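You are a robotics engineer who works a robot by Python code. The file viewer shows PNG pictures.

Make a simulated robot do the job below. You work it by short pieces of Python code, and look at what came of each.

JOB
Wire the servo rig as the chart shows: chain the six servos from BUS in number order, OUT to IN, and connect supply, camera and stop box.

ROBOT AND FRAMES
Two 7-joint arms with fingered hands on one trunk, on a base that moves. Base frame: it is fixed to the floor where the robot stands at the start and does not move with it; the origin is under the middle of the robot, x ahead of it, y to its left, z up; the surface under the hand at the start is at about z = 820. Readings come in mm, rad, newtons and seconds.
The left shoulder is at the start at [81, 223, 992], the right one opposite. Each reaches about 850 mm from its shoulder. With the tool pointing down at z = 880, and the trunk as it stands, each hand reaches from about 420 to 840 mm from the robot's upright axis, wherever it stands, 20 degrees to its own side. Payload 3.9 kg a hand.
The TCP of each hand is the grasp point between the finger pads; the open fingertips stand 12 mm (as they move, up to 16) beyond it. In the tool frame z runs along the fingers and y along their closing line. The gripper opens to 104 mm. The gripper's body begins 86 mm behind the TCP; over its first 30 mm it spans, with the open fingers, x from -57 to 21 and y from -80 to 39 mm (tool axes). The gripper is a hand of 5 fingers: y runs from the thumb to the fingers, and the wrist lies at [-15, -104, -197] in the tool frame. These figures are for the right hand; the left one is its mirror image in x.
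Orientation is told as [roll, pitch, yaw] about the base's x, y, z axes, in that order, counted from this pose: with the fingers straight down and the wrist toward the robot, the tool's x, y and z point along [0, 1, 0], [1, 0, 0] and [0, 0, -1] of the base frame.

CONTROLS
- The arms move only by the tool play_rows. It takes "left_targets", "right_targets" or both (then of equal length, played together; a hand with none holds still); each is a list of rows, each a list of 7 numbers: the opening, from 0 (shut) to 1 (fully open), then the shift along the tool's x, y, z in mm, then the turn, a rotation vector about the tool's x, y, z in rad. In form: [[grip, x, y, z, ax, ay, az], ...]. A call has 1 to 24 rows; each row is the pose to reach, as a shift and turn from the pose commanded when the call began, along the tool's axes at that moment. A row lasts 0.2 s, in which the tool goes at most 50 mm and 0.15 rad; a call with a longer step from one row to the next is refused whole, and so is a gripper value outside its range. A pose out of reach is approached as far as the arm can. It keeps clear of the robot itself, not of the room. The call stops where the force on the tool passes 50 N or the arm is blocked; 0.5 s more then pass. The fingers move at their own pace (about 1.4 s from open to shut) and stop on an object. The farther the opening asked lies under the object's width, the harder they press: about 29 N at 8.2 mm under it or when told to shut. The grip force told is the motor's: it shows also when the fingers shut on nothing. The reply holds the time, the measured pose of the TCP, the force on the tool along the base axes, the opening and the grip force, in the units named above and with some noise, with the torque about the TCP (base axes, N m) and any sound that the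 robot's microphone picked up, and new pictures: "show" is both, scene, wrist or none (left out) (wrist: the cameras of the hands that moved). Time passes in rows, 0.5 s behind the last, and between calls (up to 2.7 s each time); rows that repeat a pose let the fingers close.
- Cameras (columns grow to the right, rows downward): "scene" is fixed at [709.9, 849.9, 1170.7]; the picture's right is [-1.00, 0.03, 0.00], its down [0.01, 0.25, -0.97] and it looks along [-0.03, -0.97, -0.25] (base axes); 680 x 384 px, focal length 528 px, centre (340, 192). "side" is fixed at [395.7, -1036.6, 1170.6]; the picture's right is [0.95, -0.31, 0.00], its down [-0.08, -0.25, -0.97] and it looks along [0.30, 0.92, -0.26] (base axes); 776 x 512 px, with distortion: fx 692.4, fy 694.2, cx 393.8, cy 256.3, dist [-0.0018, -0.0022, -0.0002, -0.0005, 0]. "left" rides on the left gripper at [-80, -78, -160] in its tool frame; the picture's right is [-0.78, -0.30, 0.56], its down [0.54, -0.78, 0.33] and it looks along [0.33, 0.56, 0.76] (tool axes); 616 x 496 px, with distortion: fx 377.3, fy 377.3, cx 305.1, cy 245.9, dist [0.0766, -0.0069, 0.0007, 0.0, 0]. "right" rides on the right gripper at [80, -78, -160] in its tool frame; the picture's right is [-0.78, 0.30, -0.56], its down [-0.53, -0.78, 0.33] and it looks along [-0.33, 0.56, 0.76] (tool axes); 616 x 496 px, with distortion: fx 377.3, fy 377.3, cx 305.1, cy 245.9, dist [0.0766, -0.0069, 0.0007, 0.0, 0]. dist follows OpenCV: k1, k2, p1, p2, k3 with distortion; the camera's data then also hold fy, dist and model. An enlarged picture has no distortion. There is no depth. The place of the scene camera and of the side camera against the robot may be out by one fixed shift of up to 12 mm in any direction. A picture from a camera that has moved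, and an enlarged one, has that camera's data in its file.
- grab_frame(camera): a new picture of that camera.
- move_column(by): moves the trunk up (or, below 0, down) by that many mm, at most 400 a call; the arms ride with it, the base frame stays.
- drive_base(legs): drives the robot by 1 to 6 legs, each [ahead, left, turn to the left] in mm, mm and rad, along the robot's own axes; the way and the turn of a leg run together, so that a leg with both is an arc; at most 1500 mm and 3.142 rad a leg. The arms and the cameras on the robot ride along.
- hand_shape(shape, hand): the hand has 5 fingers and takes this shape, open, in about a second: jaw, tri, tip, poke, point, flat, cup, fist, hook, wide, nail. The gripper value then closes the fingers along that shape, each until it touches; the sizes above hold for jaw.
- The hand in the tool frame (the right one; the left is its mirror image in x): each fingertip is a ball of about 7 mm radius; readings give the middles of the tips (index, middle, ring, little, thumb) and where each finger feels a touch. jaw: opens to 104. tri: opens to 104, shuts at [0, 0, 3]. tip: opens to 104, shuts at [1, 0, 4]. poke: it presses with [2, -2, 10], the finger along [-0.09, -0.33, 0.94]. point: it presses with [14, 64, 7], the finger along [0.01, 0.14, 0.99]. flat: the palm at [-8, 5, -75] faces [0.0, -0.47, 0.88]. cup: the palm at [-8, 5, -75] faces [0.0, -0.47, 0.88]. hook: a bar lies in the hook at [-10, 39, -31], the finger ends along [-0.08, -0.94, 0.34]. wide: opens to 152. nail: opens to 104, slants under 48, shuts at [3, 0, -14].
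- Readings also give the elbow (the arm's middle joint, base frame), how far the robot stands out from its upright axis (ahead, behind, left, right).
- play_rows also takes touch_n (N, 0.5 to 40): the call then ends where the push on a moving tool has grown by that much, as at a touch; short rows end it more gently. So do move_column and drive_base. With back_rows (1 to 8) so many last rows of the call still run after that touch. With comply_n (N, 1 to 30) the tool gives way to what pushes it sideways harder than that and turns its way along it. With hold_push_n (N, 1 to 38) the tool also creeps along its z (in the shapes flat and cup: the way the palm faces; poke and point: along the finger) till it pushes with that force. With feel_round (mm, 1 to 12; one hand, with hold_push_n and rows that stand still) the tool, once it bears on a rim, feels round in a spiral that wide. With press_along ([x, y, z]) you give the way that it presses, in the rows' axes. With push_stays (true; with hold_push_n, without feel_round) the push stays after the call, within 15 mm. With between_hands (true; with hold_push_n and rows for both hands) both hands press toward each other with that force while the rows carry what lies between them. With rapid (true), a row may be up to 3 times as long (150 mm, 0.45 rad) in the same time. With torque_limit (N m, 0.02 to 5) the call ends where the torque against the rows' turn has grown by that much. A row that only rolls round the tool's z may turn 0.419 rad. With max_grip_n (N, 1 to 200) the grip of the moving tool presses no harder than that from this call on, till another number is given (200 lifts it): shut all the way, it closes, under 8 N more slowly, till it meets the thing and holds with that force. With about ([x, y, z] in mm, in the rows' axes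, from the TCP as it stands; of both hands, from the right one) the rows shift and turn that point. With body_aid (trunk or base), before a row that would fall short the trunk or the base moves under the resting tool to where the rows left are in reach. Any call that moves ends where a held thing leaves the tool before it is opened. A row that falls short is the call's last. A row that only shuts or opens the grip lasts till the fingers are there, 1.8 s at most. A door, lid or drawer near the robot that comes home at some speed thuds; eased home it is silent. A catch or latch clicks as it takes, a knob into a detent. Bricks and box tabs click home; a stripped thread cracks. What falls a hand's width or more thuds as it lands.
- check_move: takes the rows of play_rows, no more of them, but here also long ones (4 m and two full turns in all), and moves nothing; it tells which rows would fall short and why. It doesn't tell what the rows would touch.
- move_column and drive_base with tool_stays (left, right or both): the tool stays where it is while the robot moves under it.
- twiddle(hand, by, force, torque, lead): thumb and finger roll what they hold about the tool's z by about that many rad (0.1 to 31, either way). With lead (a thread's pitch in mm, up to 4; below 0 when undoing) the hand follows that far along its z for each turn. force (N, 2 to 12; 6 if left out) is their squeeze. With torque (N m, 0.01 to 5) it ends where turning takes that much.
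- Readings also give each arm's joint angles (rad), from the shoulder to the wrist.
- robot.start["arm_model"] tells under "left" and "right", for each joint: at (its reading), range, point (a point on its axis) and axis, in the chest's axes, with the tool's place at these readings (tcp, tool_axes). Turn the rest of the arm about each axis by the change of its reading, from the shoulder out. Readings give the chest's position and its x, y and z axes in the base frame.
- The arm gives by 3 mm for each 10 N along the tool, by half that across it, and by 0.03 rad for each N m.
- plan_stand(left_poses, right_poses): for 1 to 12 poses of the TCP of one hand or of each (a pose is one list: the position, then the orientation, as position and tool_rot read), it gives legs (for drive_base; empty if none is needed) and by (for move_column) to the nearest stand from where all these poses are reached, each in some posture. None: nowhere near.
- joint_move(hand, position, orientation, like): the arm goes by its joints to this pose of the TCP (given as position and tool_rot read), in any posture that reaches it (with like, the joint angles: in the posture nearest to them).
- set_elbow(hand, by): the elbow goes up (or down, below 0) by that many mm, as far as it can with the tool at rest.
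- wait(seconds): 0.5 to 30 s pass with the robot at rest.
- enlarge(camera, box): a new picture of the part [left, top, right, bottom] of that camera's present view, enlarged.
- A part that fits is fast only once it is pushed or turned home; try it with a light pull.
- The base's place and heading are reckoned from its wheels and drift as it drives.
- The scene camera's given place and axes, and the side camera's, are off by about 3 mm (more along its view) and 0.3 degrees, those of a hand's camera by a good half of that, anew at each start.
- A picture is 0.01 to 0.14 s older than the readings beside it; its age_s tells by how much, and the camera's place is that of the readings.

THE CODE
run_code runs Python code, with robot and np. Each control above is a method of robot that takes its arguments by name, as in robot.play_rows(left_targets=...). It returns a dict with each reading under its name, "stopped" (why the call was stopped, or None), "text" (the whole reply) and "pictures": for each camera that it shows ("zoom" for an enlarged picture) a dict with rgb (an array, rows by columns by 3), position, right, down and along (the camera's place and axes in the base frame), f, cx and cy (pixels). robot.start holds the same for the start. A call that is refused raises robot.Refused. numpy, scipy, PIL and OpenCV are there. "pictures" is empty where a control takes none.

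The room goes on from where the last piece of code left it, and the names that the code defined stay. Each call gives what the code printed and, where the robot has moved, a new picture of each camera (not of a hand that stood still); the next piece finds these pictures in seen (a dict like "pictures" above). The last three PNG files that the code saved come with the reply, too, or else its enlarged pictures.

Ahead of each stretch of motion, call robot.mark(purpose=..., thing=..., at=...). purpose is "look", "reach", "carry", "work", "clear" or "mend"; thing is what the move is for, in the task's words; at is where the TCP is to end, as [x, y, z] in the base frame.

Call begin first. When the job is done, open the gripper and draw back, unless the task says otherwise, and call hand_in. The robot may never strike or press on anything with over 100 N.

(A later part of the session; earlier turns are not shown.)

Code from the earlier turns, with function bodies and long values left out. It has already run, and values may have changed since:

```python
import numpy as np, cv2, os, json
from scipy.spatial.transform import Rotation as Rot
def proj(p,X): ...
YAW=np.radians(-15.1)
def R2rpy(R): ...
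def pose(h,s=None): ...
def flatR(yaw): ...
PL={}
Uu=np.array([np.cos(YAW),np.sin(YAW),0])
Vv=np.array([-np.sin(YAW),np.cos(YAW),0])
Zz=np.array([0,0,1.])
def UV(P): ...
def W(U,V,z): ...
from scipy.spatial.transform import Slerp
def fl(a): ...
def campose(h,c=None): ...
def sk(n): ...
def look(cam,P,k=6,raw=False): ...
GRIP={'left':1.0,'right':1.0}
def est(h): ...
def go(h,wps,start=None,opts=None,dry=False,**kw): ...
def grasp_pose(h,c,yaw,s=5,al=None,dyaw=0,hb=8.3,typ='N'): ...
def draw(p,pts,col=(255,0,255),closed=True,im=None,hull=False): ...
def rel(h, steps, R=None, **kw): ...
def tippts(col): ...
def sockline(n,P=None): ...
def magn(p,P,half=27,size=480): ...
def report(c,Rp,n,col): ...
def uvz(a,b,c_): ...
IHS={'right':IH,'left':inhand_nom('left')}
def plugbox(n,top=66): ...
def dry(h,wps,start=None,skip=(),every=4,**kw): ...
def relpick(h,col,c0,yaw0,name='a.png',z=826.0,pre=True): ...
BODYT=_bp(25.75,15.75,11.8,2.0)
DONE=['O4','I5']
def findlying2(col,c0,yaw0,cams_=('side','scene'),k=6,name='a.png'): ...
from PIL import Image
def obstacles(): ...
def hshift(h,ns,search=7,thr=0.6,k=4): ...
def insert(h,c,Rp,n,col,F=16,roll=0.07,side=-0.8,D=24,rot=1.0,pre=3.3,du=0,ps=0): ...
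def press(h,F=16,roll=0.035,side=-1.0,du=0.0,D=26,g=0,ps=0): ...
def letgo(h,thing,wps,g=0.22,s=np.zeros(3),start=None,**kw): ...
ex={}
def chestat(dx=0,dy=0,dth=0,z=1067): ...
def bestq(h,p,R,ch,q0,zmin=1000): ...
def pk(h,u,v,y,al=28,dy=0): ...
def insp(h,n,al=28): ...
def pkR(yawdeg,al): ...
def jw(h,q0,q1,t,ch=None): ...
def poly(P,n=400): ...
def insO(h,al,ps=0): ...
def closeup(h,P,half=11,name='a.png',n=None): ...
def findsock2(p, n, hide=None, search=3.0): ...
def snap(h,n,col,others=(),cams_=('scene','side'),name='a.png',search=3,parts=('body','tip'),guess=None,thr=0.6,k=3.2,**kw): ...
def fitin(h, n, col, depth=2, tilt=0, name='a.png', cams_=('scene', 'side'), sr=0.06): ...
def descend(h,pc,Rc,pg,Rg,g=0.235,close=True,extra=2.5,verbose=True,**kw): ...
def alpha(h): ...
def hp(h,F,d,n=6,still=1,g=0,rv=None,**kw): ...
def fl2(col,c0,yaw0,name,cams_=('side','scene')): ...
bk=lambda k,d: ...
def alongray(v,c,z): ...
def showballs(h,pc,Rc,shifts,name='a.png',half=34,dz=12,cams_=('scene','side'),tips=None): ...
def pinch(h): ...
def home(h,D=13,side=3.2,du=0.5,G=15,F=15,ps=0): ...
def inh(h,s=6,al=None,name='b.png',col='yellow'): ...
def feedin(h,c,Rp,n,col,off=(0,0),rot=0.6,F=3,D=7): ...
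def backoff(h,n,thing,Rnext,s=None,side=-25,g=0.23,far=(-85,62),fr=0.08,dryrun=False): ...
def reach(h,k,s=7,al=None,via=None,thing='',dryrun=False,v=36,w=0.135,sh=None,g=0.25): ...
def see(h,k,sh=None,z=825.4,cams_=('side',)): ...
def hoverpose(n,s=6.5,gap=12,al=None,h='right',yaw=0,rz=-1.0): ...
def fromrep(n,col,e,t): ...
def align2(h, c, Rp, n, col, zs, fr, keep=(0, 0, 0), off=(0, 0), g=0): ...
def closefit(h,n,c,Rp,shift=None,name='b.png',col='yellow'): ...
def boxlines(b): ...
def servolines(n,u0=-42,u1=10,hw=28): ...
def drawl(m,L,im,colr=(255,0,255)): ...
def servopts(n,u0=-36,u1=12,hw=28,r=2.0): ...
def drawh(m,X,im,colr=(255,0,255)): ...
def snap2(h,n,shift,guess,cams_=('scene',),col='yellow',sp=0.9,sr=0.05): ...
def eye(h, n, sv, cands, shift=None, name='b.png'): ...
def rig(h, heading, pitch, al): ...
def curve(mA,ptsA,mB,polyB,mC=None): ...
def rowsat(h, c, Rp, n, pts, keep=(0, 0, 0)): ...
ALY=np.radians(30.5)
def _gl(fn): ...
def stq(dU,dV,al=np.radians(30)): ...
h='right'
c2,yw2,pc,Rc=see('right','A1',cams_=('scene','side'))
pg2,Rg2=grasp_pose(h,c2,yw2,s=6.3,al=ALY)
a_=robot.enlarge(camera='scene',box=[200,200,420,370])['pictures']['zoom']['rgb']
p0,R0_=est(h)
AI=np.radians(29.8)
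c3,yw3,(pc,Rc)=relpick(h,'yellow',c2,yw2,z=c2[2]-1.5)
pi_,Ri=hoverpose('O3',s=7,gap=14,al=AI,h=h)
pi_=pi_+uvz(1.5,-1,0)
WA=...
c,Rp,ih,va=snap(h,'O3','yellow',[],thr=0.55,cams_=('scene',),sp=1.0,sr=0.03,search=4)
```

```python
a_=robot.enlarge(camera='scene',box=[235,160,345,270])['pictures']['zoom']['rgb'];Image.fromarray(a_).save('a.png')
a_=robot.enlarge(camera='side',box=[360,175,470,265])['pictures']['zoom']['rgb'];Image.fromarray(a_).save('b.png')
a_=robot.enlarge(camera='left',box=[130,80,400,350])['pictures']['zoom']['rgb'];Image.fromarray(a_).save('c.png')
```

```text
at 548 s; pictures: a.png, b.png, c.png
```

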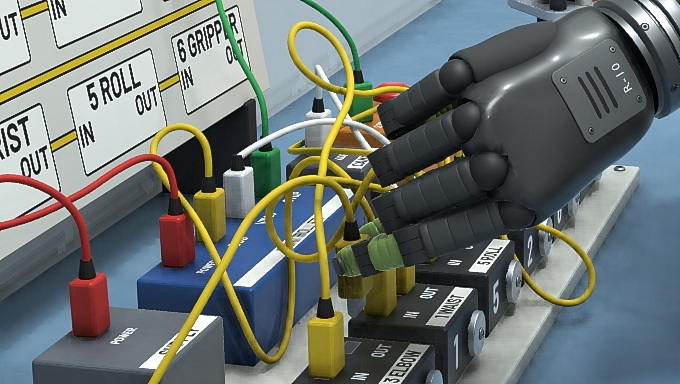

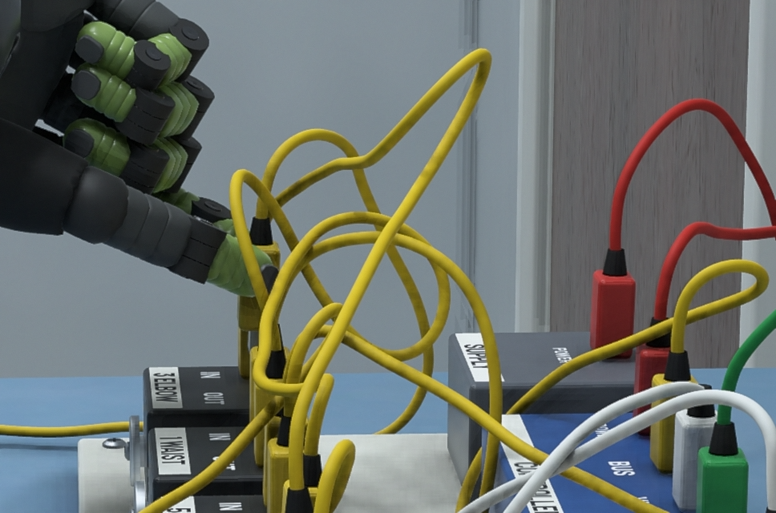

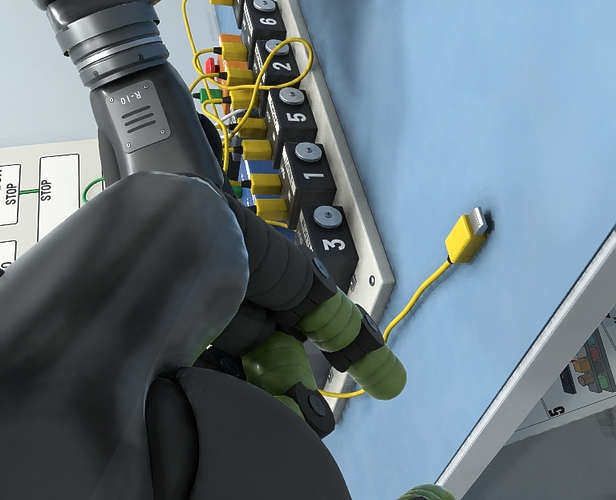

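```python
r=rel(h,align2(h,c,Rp,'O3','yellow',[12,9,5.4,2.8],[0.5,0.9],keep=(0,0,0),off=(0.3,-0.3)))
c,Rp,ih,va=snap(h,'O3','yellow',[],thr=0.55,cams_=('scene',),sp=1.0,sr=0.03)
closefit(h,'O3',c,Rp)
```

```text
t 549.7 pos [763.0, 92.4, 900.1] rot [-1.085, -0.041, 1.333] F [-0.1, 0.3, 0.2] T [0.0, -0.01, -0.01] w 16.4 gf 5.2
  q [1.82, 0.379, -1.899, 1.801, 0.243, -0.874, 0.449] elbow [508.3, -253.4, 1091.7] tips [1.1, 14.4, 3.1] [1.3, -13.2, 3.4]
  > right_touch: [[1.0, 8.6, 2.6], -, -, -, [0.4, -7.8, 3.7]]
  > right joints allow a turn about the tool's z of: [2.967, -2.094]
anchor {'O3': (0.69, [0.3, -0.8, -0.2])} shift [ 1.03  0.9  -2.63] fit (0.06, [113, 51])
tip - socket (u,v,z) [4.   2.11 2.2 ] tilt about (u,v,z) deg [ 0.35 -0.99  1.66]
in hand [ 4.29  1.14 13.55] [ 0.85 11.19 -1.84] pinch s,n 6.8 5.3
at 550 s; pictures: scene, right, side, a.png, b.png
```

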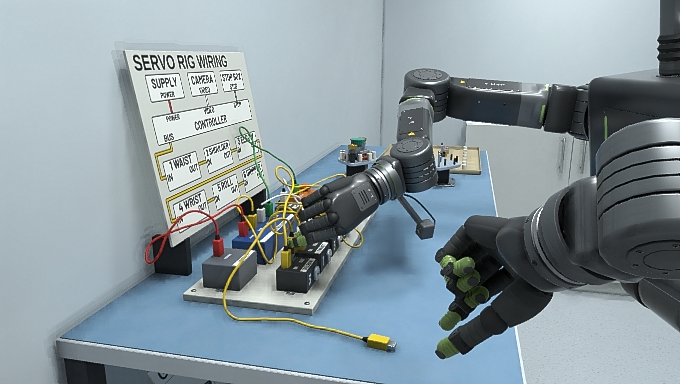

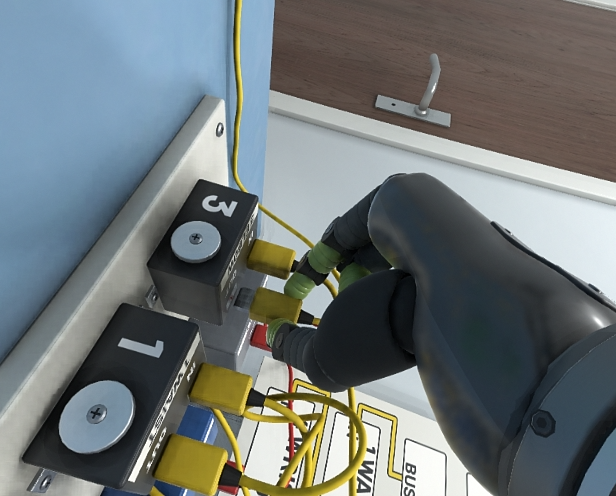

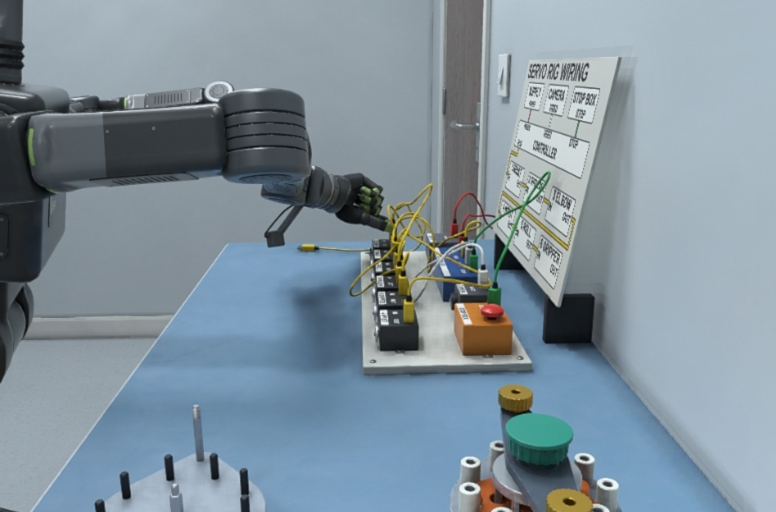

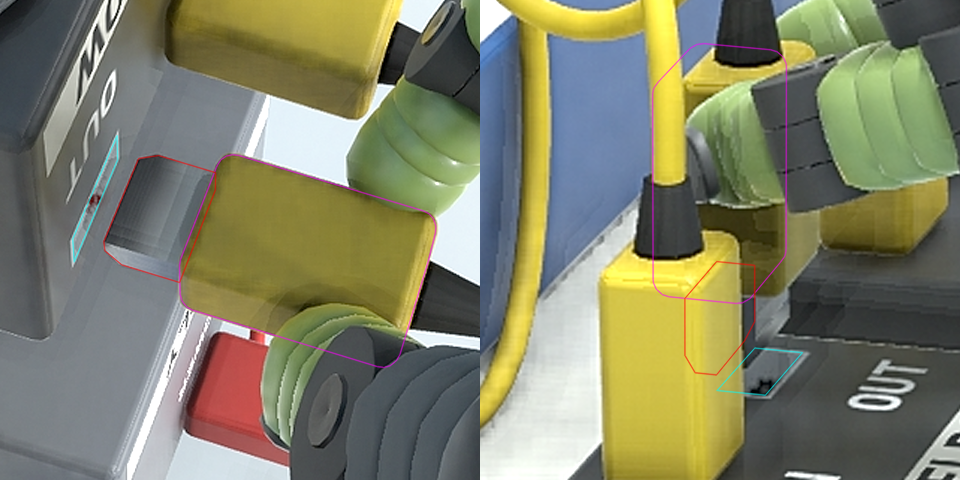

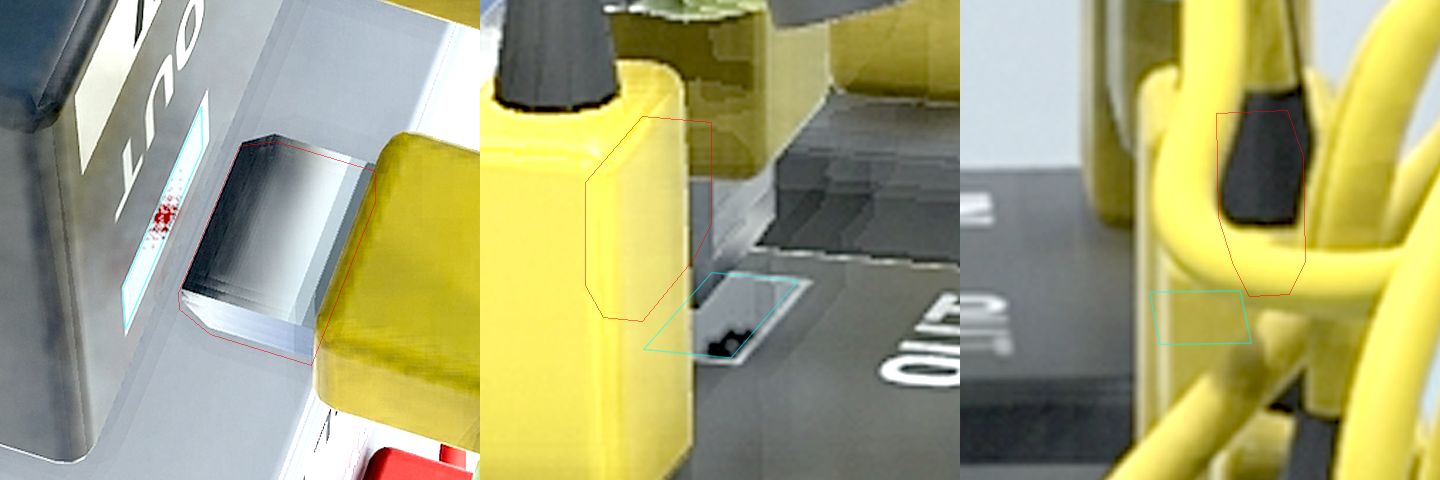

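```python
o_=va[0]['position'];d_=(c-o_)/np.linalg.norm(c-o_);print(UV(d_))
ims=[]
for t_ in(-2.5,-3.3,-4.1):
    cc=c+d_*t_;report(cc,Rp,'O3','yellow')
    q_=look('scene',sk('O3')+Zz*10,6);m=magn(q_,sk('O3')+Zz*14,24);im=m['rgb'].copy()
    for X in (cc+tippts('yellow')@Rp.T,cc+BODYT@Rp.T):
        uv=proj(m,X).reshape(-1,2);cv2.polylines(im,[cv2.convexHull(uv.astype(np.int32))],True,(255,0,0),1)
    ims.append(draw(m,sockline('O3'),(0,255,255),im=im))
Image.fromarray(np.hstack(ims)).save('a.png')
```

```text
[ 0.9  0.4 -0.1]
tip - socket (u,v,z) [1.75 1.05 2.36] tilt about (u,v,z) deg [ 0.35 -0.99  1.66]
tip - socket (u,v,z) [1.02 0.71 2.41] tilt about (u,v,z) deg [ 0.35 -0.99  1.66]
tip - socket (u,v,z) [0.3  0.37 2.46] tilt about (u,v,z) deg [ 0.35 -0.99  1.66]
at 550 s; pictures: a.png
```

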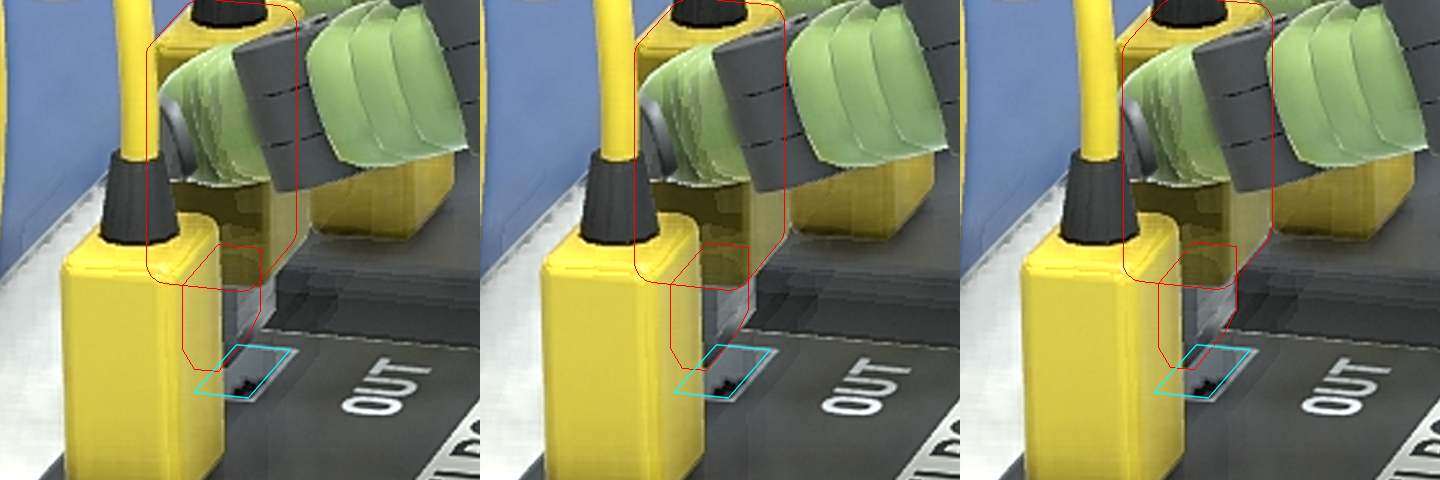

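```python
c=c+d_*(-3.8);pc,Rc=campose(h);IHS[h]=(IHS[h][0]+Rc.T@(d_*(-3.8)),IHS[h][1]);pinch(h)
dep=feedin(h,c,Rp,'O3','yellow',off=(0.3,-0.1),rot=0)
closefit(h,'O3',None,None)
```

```text
pinch s,w,n 6.5 -0.2 1.9 alpha 28.8
STOPPED: stopped in row 8 (right hand): the force on the tool changed by as much as was asked; the commanded pose now lies on the row's line, as far along as the tool got
t 551.9 pos [762.7, 92.0, 894.9] rot [-1.085, -0.041, 1.333] F [-0.5, -0.4, 1.6] T [-0.01, 0.0, -0.01] w 12.6 gf 7.2
  q [1.815, 0.375, -1.911, 1.798, 0.227, -0.871, 0.464] elbow [504.5, -257.1, 1090.6] tips [0.9, 13.3, 4.0] [-0.2, -12.9, 2.2]
  > right_touch: [[1.2, 8.3, 4.2], -, -, -, [0.6, -7.1, 1.8]]
  > right joints allow a turn about the tool's z of: [2.793, -2.094]
  > stopped in row 8 (right hand): the force on the tool changed by as much as was asked; the commanded pose now lies on the row's line, as far along as the tool got
moved uvz [-0.7  0.1 -4.4] depth about 2.0
at 552 s; pictures: scene, right, side, b.png
```

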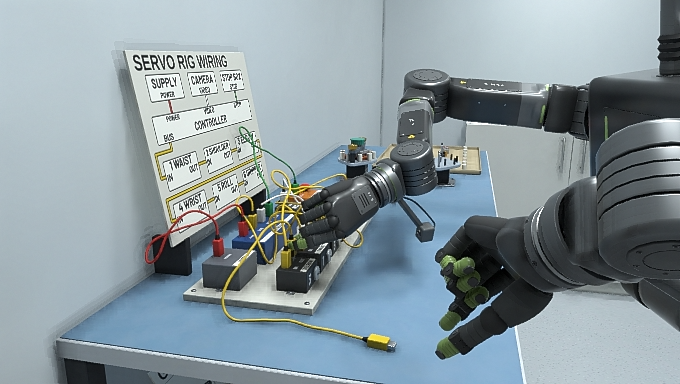

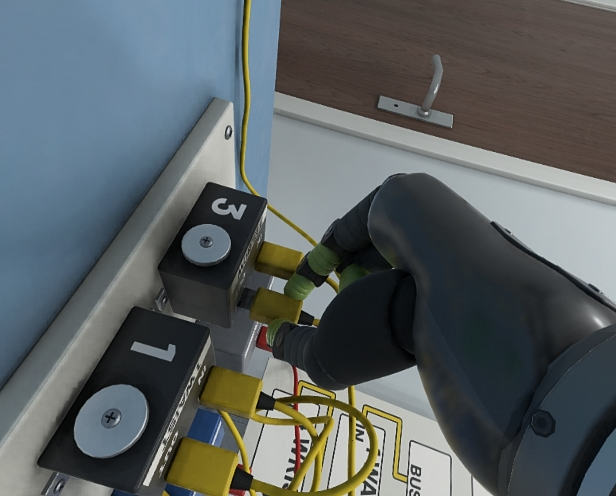

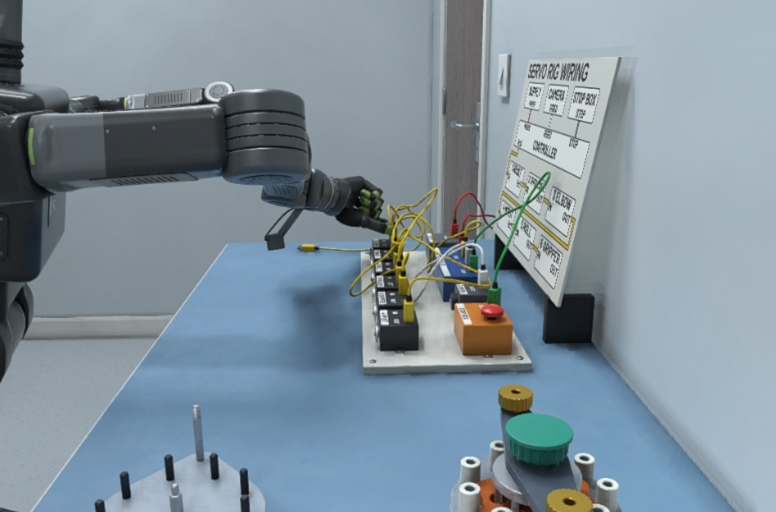

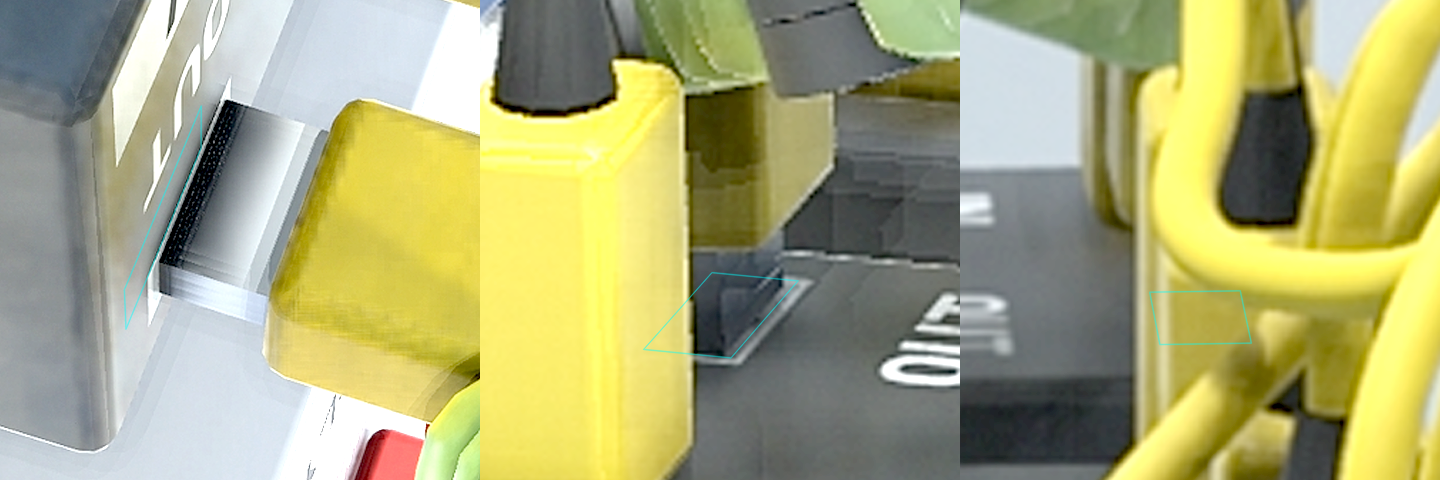

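```python
def home2(h,D=15,side=1.8,du=0.8,G=14,F=12,pre=2):
    sg=1 if h=='right' else -1;st=[(0,uvz(0,0,-0.15*(i+1))) for i in range(pre)]
    for d in np.linspace(0,D,int(D/1.3)+1)[1:]:
        f=min(1,d/7);st.append((0,uvz(du*f,-sg*side*f,-d)))
    p0=pose(h)[0];r=rel(h,st,touch_n=F,max_grip_n=G);d=pose(h)[0]-p0;print('moved uvz',np.round([d@Uu,d@Vv,d[2]],1),r.get('heard'));return r
r=home2(h,D=15.5,side=1.9,du=0.6,G=14,F=12)
closeup(h,sk('O3')+Zz*10,22,'a.png','O3')
```

```text
t 554.7 pos [762.6, 91.6, 885.7] rot [-1.093, -0.046, 1.333] F [-0.7, 0.6, 10.6] T [0.03, -0.04, 0.01] w 14.4 gf 13.4
  q [1.78, 0.379, -1.909, 1.791, 0.18, -0.871, 0.475] elbow [503.5, -257.1, 1081.6] tips [1.1, 12.5, 2.9] [-1.5, -12.2, 2.2]
  > right_touch: [[0.1, 9.1, 2.7], -, -, -, [-0.1, -6.4, 3.3]]
  > right joints allow a turn about the tool's z of: [2.793, -2.094]
  > heard: snap
moved uvz [ 0.  -0.4 -9.2] snap
at 555 s; pictures: scene, right, side, a.png
```

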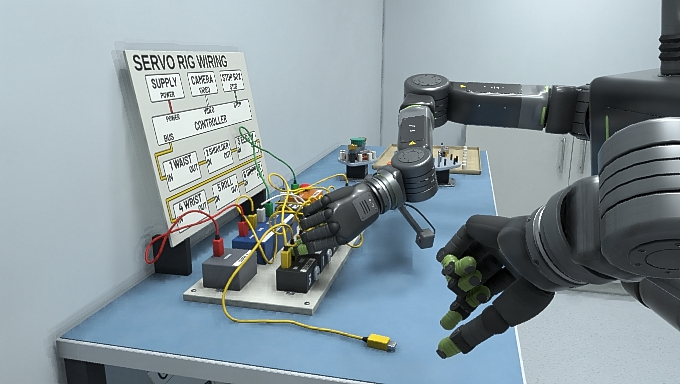

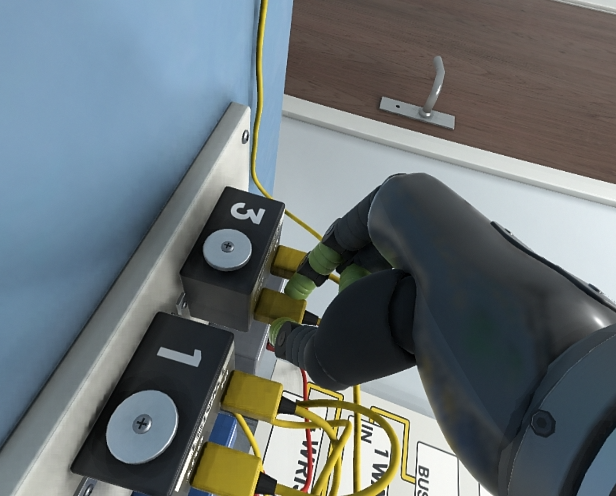

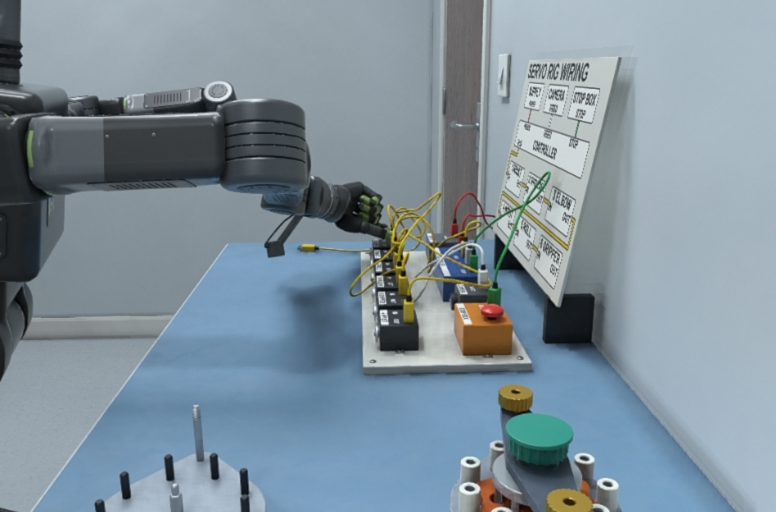

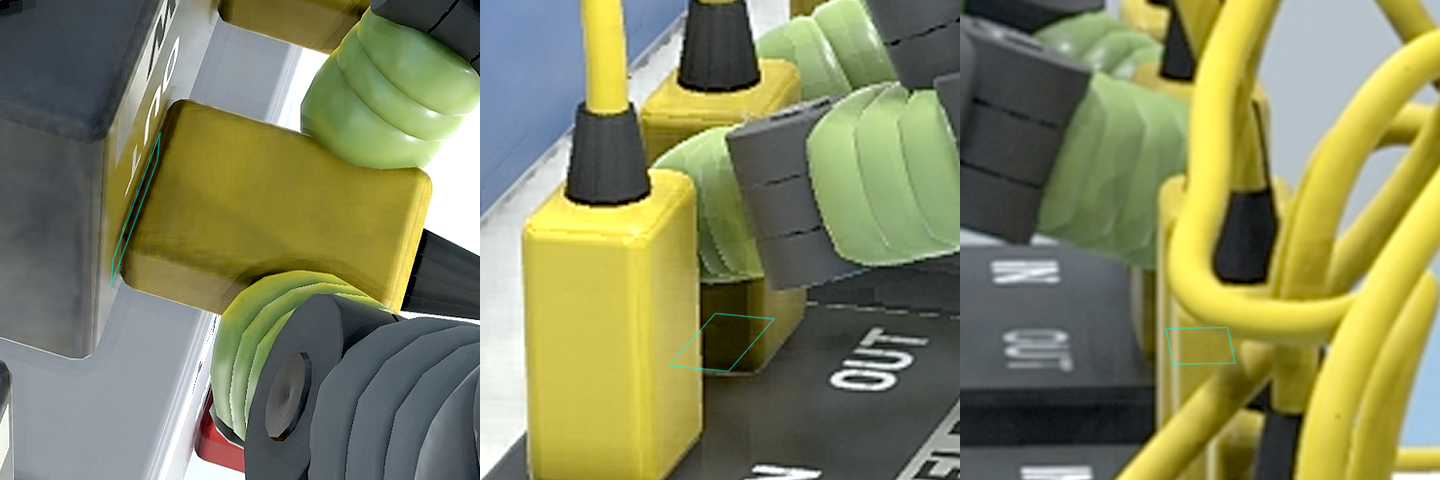

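```python
h='right';p0,R0_=est(h);s_=uvz(-1.2,-0.4,7.3)
for pk_,Rpk in ((W(590,-265,965),rig(h,118,22,ALY)),(W(560,-250,950),rig(h,135,10,ALY))):
    SL=Slerp([0,1],Rot.from_matrix([R0_,Rpk]))
    WP=[(p0+s_+uvz(-15,0,9),R0_,0.205),(p0+s_+uvz(-52,-4,34),R0_,0.215),(p0+s_+uvz(-98,-60,64),SL(0.14).as_matrix(),0.26),(W(595,20,972),SL(0.62).as_matrix(),0.3),(pk_,Rpk,0.35)]
    GRIP[h]=0.195;seq=dry(h,WP,start=(p0+s_,R0_),v=38,w=0.13,every=2);GRIP[h]=0.0
PL['A2']=findlying2('yellow',W(561,431,823.8),YAW+np.radians(165),cams_=('scene','side'))
```

```text
19 rows; every row is in reach
0 [751.  95. 899.] [ 1.81  0.38 -1.9   1.83  0.21 -0.9   0.47] m 0.66 el [ 502. -254. 1091.] err 0.0 0.0
2 [698.  94. 933.] [ 1.88  0.41 -1.86  2.03  0.31 -1.07  0.49] m 0.49 el [ 496. -262. 1115.] err 0.0 0.0
4 [647.  47. 957.] [ 1.94  0.55 -1.77  2.24  0.5  -1.21  0.6 ] m 0.27 el [ 474. -305. 1129.] err 0.0 0.0
6 [622. -18. 963.] [ 1.97  0.78 -1.7   2.36  0.68 -1.21  0.68] m 0.15 el [ 432. -366. 1128.] err 0.0 0.0
8 [598. -86. 968.] [ 2.01  1.04 -1.65  2.42  0.91 -1.16  0.68] m 0.09 el [ 368. -422. 1120.] err 0.0 0.0
10 [ 574. -157.  970.] [ 2.05  1.32 -1.62  2.41  1.17 -1.1   0.56] m 0.1 el [ 288. -462. 1101.] err 0.0 0.0
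12 [ 553. -229.  970.] [ 2.08  1.56 -1.6   2.34  1.42 -1.09  0.34] m 0.17 el [ 214. -478. 1077.] err 0.0 0.0
14 [ 532. -301.  968.] [ 2.09  1.73 -1.59  2.21  1.63 -1.16  0.13] m 0.31 el [ 162. -477. 1056.] err 0.0 0.0
16 [ 511. -373.  966.] [ 2.1   1.82 -1.57  2.01  1.77 -1.27 -0.03] m 0.5 el [ 134. -473. 1045.] err 0.0 0.0
18 [ 501. -410.  965.] [ 2.1   1.84 -1.57  1.89  1.82 -1.34 -0.1 ] m 0.62 el [ 128. -472. 1043.] err 0.0 0.0
clear [('plugI3', 1.9, 0, [1, 17, 6]), ('plugI1', 11.2, 0, [1, -20, 0]), ('servo3', 23.4, 0, [1, -17, 5]), ('servo1', 26.1, 0, [1, -17, 5]), ('plugO1', 36.4, 0, [0, -28, -16]), ('plate', 56.9, 0, [1, -17, 5])]
19 rows; every row is in reach
0 [751.  95. 899.] [ 1.81  0.38 -1.9   1.82  0.21 -0.9   0.47] m 0.66 el [ 502. -254. 1091.] err 0.0 0.0
2 [699.  95. 932.] [ 1.89  0.41 -1.86  2.02  0.32 -1.05  0.48] m 0.49 el [ 496. -263. 1115.] err 0.0 0.0
4 [649.  49. 957.] [ 1.96  0.58 -1.77  2.23  0.56 -1.11  0.55] m 0.29 el [ 468. -313. 1135.] err 0.0 0.0
6 [623. -14. 963.] [ 2.01  0.83 -1.73  2.31  0.81 -1.03  0.55] m 0.2 el [ 418. -378. 1135.] err 0.0 0.0
8 [600. -80. 967.] [ 2.07  1.09 -1.71  2.33  1.14 -0.93  0.42] m 0.18 el [ 351. -431. 1125.] err 0.0 0.0
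10 [ 573. -149.  968.] [ 2.12  1.35 -1.71  2.29  1.5  -0.93  0.19] m 0.22 el [ 277. -465. 1102.] err 0.0 0.0
12 [ 546. -217.  965.] [ 2.13  1.56 -1.7   2.2   1.78 -1.02 -0.05] m 0.31 el [ 214. -478. 1076.] err 0.0 0.0
14 [ 518. -285.  959.] [ 2.13  1.71 -1.69  2.06  1.97 -1.18 -0.23] m 0.45 el [ 169. -478. 1056.] err 0.0 0.0
16 [ 490. -353.  953.] [ 2.13  1.79 -1.69  1.87  2.09 -1.36 -0.36] m 0.65 el [ 144. -474. 1045.] err 0.0 0.0
18 [ 476. -387.  950.] [ 2.12  1.81 -1.69  1.75  2.13 -1.45 -0.41] m 0.55 el [ 138. -473. 1043.] err 0.0 0.0
clear [('plugI3', 1.8, 0, [1, 17, 6]), ('plugI1', 11.1, 0, [1, -20, 0]), ('servo3', 23.3, 0, [1, -17, 5]), ('servo1', 26.0, 0, [1, -17, 5]), ('plugO1', 36.3, 0, [0, -28, -16]), ('plate', 56.8, 0, [1, -17, 5])]
plug [652.18 269.28 823.83] UV [559.5 429.9 823.8] yaw 155.1 rel rig 170.2 (0.03, [173, 119])
at 555 s; pictures: scene, side, a.png
```

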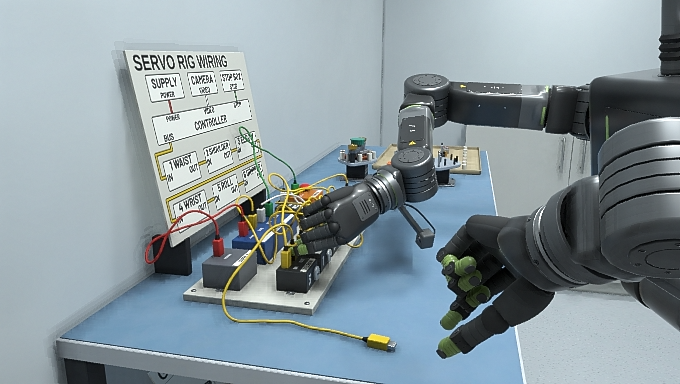

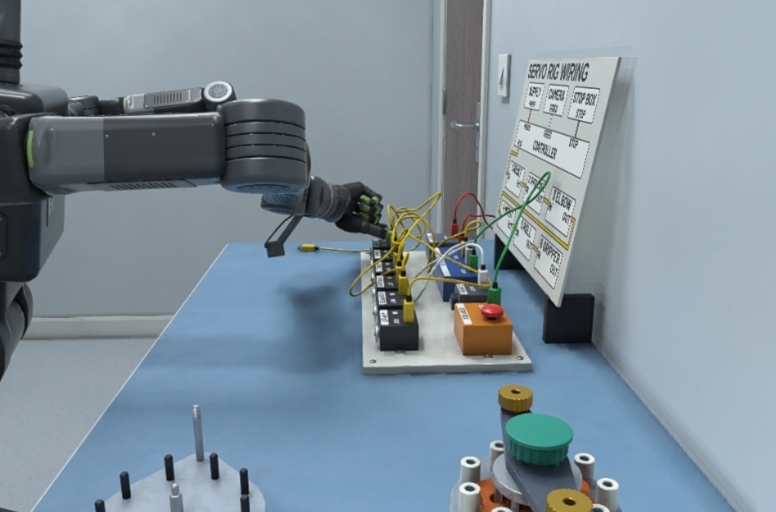

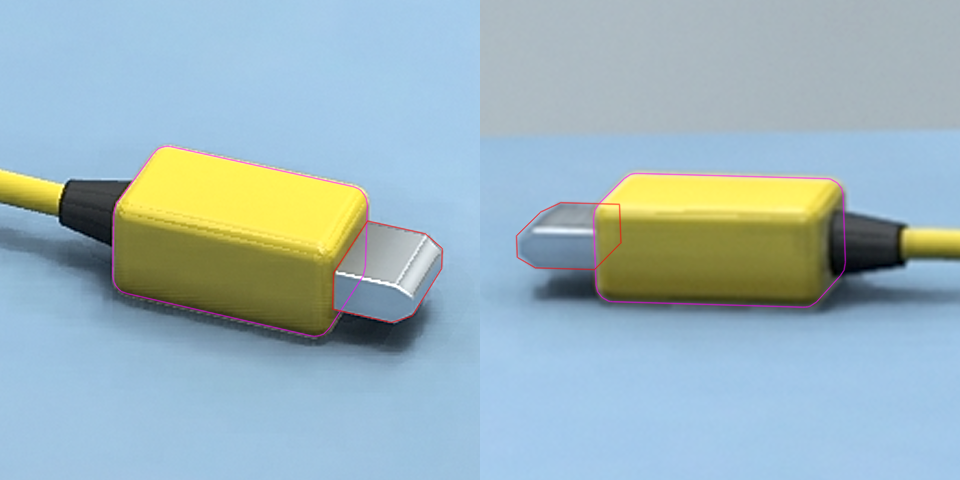

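```python
SHL=np.array([3.0,0,-1.0])
for al_ in (24,27,30):
    pg,Rg=grasp_pose('left',PL['A2'][:3]-SHL,PL['A2'][3],s=6,al=np.radians(al_));print(al_);dry('left',[(pg+uvz(-14,18,62),Rg,0.25),(pg+uvz(0,0,26),Rg,0.25),(pg-Zz*3,Rg,0.25)],v=36,w=0.13,every=3)
```

```text
24
13 rows; every row is in reach
0 [607. 437. 935.] [ 1.31  1.49 -1.04  1.72  2.32 -1.19 -1.93] m 0.54 el [ 236.  621. 1057.] err 0.0 0.0
3 [620. 391. 922.] [ 1.44  1.19 -1.06  1.6   2.11 -1.48 -1.57] m 0.52 el [ 326.  594. 1038.] err 0.0 0.0
6 [634. 340. 908.] [ 1.56  0.86 -1.18  1.33  2.05 -1.76 -1.36] m 0.25 el [ 416.  532. 1038.] err 0.0 0.0
9 [649. 286. 890.] [ 1.61  0.49 -1.31  0.89  2.06 -2.01 -1.3 ] m 0.0 el [ 487.  434. 1039.] err 0.0 0.0
12 [657. 265. 829.] [ 1.53  0.4  -1.35  0.76  2.   -1.94 -1.39] m 0.07 el [ 496.  405. 1014.] err 0.0 0.0
clear [('table', 20.0, 12, [28, 24, -32]), ('plate', 45.0, 12, [44, 14, -42]), ('servo3', 64.1, 12, [42, 22, -85]), ('plugI3', 87.5, 11, [42, 22, -85]), ('servo1', 131.5, 12, [42, 22, -85]), ('supply', 141.2, 12, [42, 22, -85])]
27
13 rows; every row is in reach
0 [607. 437. 935.] [ 1.31  1.48 -1.04  1.72  2.32 -1.19 -1.92] m 0.54 el [ 236.  621. 1057.] err 0.0 0.0
3 [620. 392. 922.] [ 1.45  1.18 -1.06  1.59  2.11 -1.5  -1.56] m 0.51 el [ 328.  592. 1038.] err 0.0 0.0
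6 [634. 341. 908.] [ 1.56  0.85 -1.19  1.31  2.05 -1.78 -1.35] m 0.23 el [ 420.  529. 1038.] err 0.0 0.0
9 [649. 288. 892.] [ 1.66  0.47 -1.44  0.83  2.14 -2.01 -1.32] m 0.0 el [ 491.  427. 1052.] err 0.3 0.001
12 [658. 265. 829.] [ 1.57  0.35 -1.48  0.67  2.09 -1.96 -1.43] m 0.05 el [ 502.  390. 1023.] err 0.0 0.0
clear [('table', 17.8, 12, [28, 24, -32]), ('plate', 43.0, 12, [44, 14, -42]), ('servo3', 60.7, 12, [42, 22, -85]), ('plugI3', 84.7, 11, [42, 22, -85]), ('servo1', 129.4, 12, [42, 22, -85]), ('supply', 137.4, 12, [42, 22, -85])]
30
14 rows; every row is in reach
0 [607. 438. 935.] [ 1.31  1.49 -1.04  1.72  2.32 -1.19 -1.93] m 0.54 el [ 236.  621. 1057.] err 0.0 0.0
3 [619. 396. 923.] [ 1.44  1.2  -1.06  1.6   2.11 -1.48 -1.57] m 0.52 el [ 322.  595. 1039.] err 0.0 0.0
6 [631. 350. 911.] [ 1.56  0.89 -1.17  1.34  2.06 -1.76 -1.36] m 0.25 el [ 410.  538. 1039.] err 0.0 0.0
9 [644. 303. 898.] [ 1.62  0.55 -1.31  0.94  2.07 -2.01 -1.29] m 0.0 el [ 479.  450. 1043.] err 0.0 0.0
10 [650. 286. 889.] [ 1.72  0.41 -1.63  0.73  2.27 -2.01 -1.37] m 0.0 el [ 499.  409. 1065.] err 1.6 0.007
12 [658. 265. 839.] [ 1.63  0.3  -1.66  0.57  2.24 -1.98 -1.46] m 0.02 el [ 508.  374. 1039.] err 0.0 0.0
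13 [658. 265. 829.] [ 1.62  0.29 -1.66  0.55  2.23 -1.98 -1.48] m 0.03 el [ 509.  371. 1034.] err 0.0 0.0
clear [('table', 15.5, 13, [28, 24, -32]), ('plate', 40.5, 13, [44, 14, -52]), ('servo3', 57.7, 13, [42, 22, -85]), ('plugI3', 82.1, 12, [42, 22, -85]), ('servo1', 127.5, 13, [42, 22, -85]), ('supply', 134.0, 13, [42, 22, -85])]
at 555 s; pictures: scene, side
```

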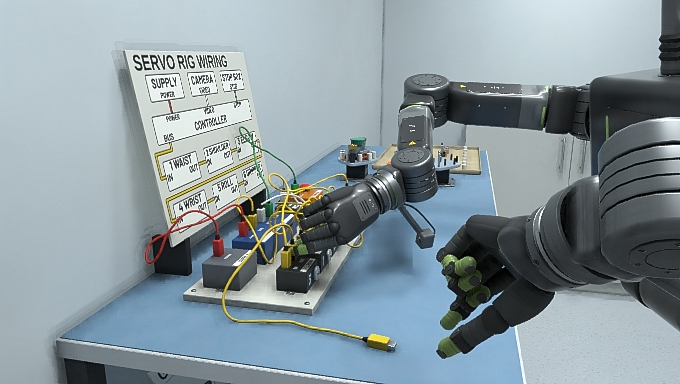

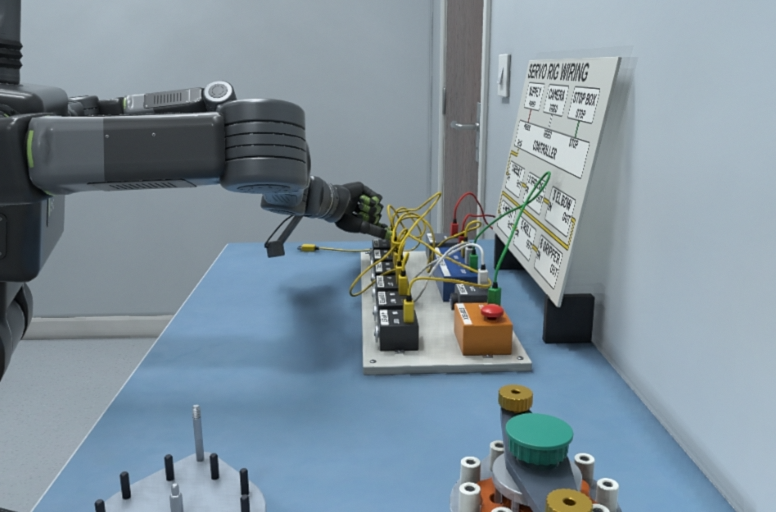

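```python
h='right';p0,R0_=est(h);s_=uvz(-1.2,-0.4,7.3);pk_,Rpk=W(590,-262,965),rig(h,124,17,ALY);SL=Slerp([0,1],Rot.from_matrix([R0_,Rpk]))
WP=[(p0+s_+uvz(-15,0,9),R0_,0.205),(p0+s_+uvz(-52,-4,34),R0_,0.215),(p0+s_+uvz(-96,-60,64),SL(0.14).as_matrix(),0.26),(W(605,20,972),SL(0.62).as_matrix(),0.32),(pk_,Rpk,0.45)]
GRIP[h]=0.195
r=letgo(h,'yellow plug in servo 3 OUT',WP,g=0.195,s=s_,start=(p0,R0_),v=38,w=0.13);DONE.append('O3');ex.update(plugbox('O3'))
PL['A2']=findlying2('yellow',PL['A2'][:3],PL['A2'][3],cams_=('scene','side'))
a_=robot.enlarge(camera='scene',box=[205,160,415,365])['pictures']['zoom']['rgb'];Image.fromarray(a_).save('b.png')
a_=robot.enlarge(camera='side',box=[340,170,490,340])['pictures']['zoom']['rgb'];Image.fromarray(a_).save('c.png')
```

```text
t 560.9 pos [504.2, -406.6, 961.4] rot [0.238, 0.006, 0.331] F [0.2, 0.5, -0.5] T [0.0, 0.0, 0.0] w 46.4 gf 0.0
  q [2.063, 1.805, -1.553, 1.798, 1.965, -1.375, -0.223] elbow [144.7, -476.4, 1042.7] tips [0.2, 30.3, 3.7] [-0.2, -31.1, 4.0]
  > right joints allow a turn about the tool's z of: [1.571, -1.571]
plug [652.13 269.23 823.81] UV [559.5 429.8 823.8] yaw 155.0 rel rig 170.1 (0.03, [173, 41])
at 561 s; pictures: scene, right, side, a.png, b.png, c.png
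```

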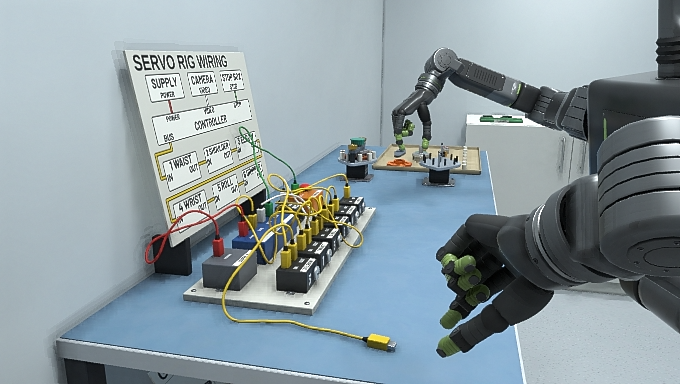

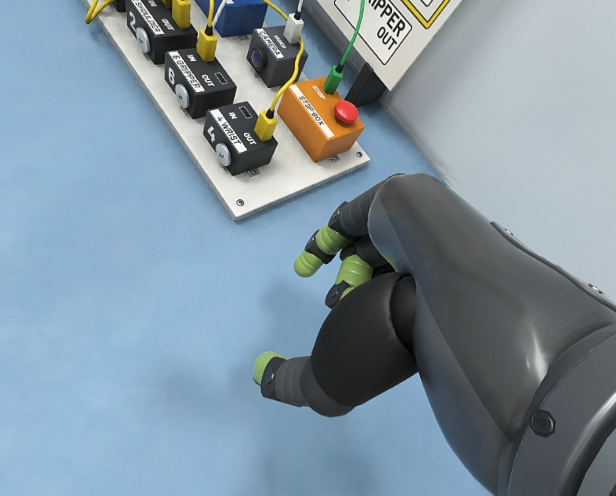

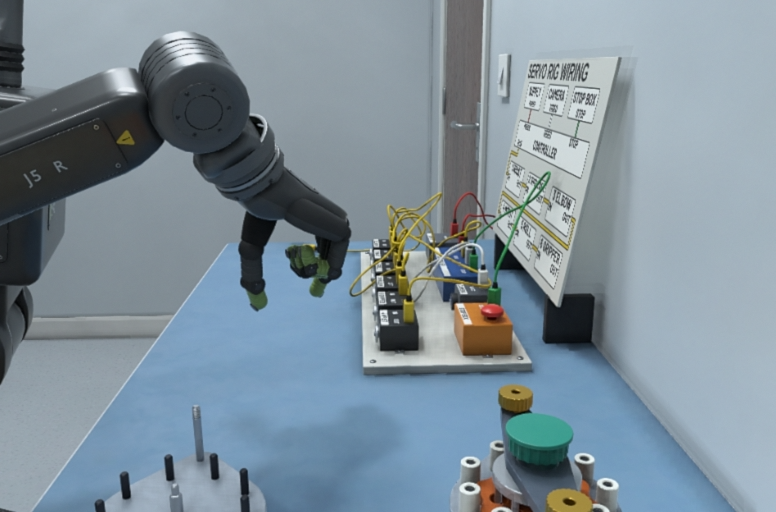

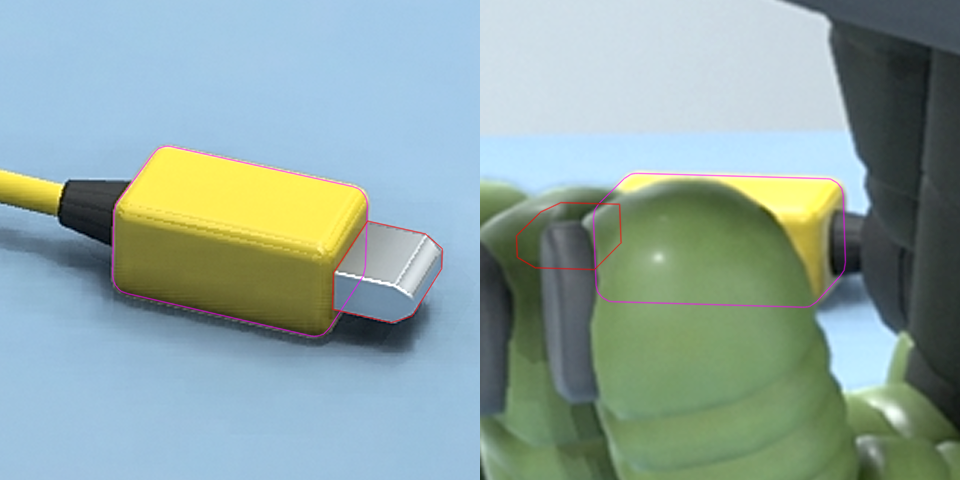

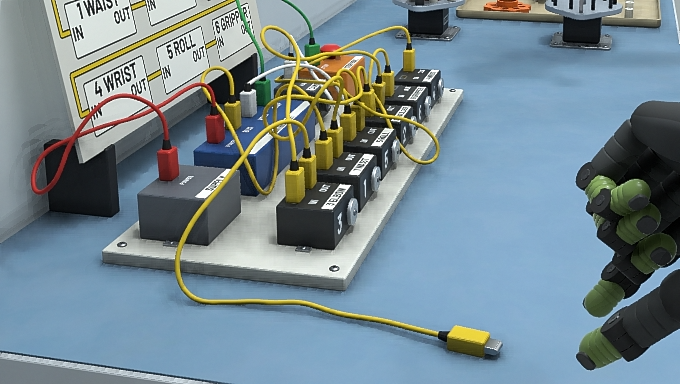

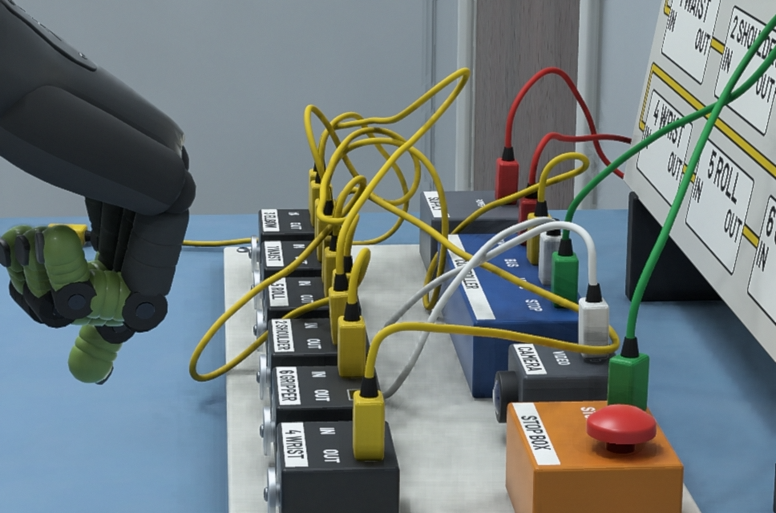

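```python
h='left';AL2=np.radians(28.5)
pg,Rg=grasp_pose(h,PL['A2'][:3]-SHL,PL['A2'][3],s=6,al=AL2);p0,R0_=est(h);SL=Slerp([0,1],Rot.from_matrix([R0_,Rg]))
robot.mark(purpose='reach',thing='yellow plug for servo 4 IN',at=fl(pg))
r=go(h,[(pg+uvz(-22,32,62),SL(0.85).as_matrix(),0.25),(pg+uvz(0,0,26),Rg,0.24)],v=34,w=0.13)
c2,yw2,pc,Rc=see(h,'A2',sh=SHL,z=824.8,cams_=('scene',))
```

```text
t 563.7 pos [659.9, 264.1, 857.8] rot [-0.501, -0.004, -2.003] F [1.0, 0.1, -0.2] T [-0.01, 0.03, 0.02] w 25.1 gf 0.0
  q [1.616, 0.354, -1.463, 0.663, 2.115, -2.021, -1.384] elbow [506.7, 389.6, 1032.8] tips [0.1, 18.4, 3.6] [0.6, -20.4, 3.1]
  > left joints allow a turn about the tool's z of: [0.0, -3.84]
Traceback (most recent call last):
  File "code236", line 9, in see
    c2,yw2,(pc,Rc)=relpick(h,'yellow',PL[k][:3]-sh,PL[k][3],z=z)
                   ~~~~~~~^^^^^^^^^^^^^^^^^^^^^^^^^^^^^^^^^^^^^^
  File "code52", line 15, in relpick
    a,e=fitlying([v],col,c0,yaw0,z);c0,yaw0=a[:3],a[3]
        ~~~~~~~~^^^^^^^^^^^^^^^^^^^
  File "code32", line 35, in fitlying
    s=least_squares(g,x[free],loss='cauchy',f_scale=fs,x_scale=[1 if i!=3 else 0.05 for i in free]);x[free]=s.x
  File "code32", line 34, in g
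    return np.concatenate([hulldist(proj(p,y[:3]+BODY@flatR(y[3]).T),pts)/sc for p,(pts,sc) in zip(views,cs) if len(pts)])
           ~~~~~~~~~~~~~~^^^^^^^^^^^^^^^^^^^^^^^^^^^^^^^^^^^^^^^^^^^^^^^^^^^^^^^^^^^^^^^^^^^^^^^^^^^^^^^^^^^^^^^^^^^^^^^^^
ValueError: need at least one array to concatenate
at 564 s; pictures: scene, left, side, 2139_zoom.png
```

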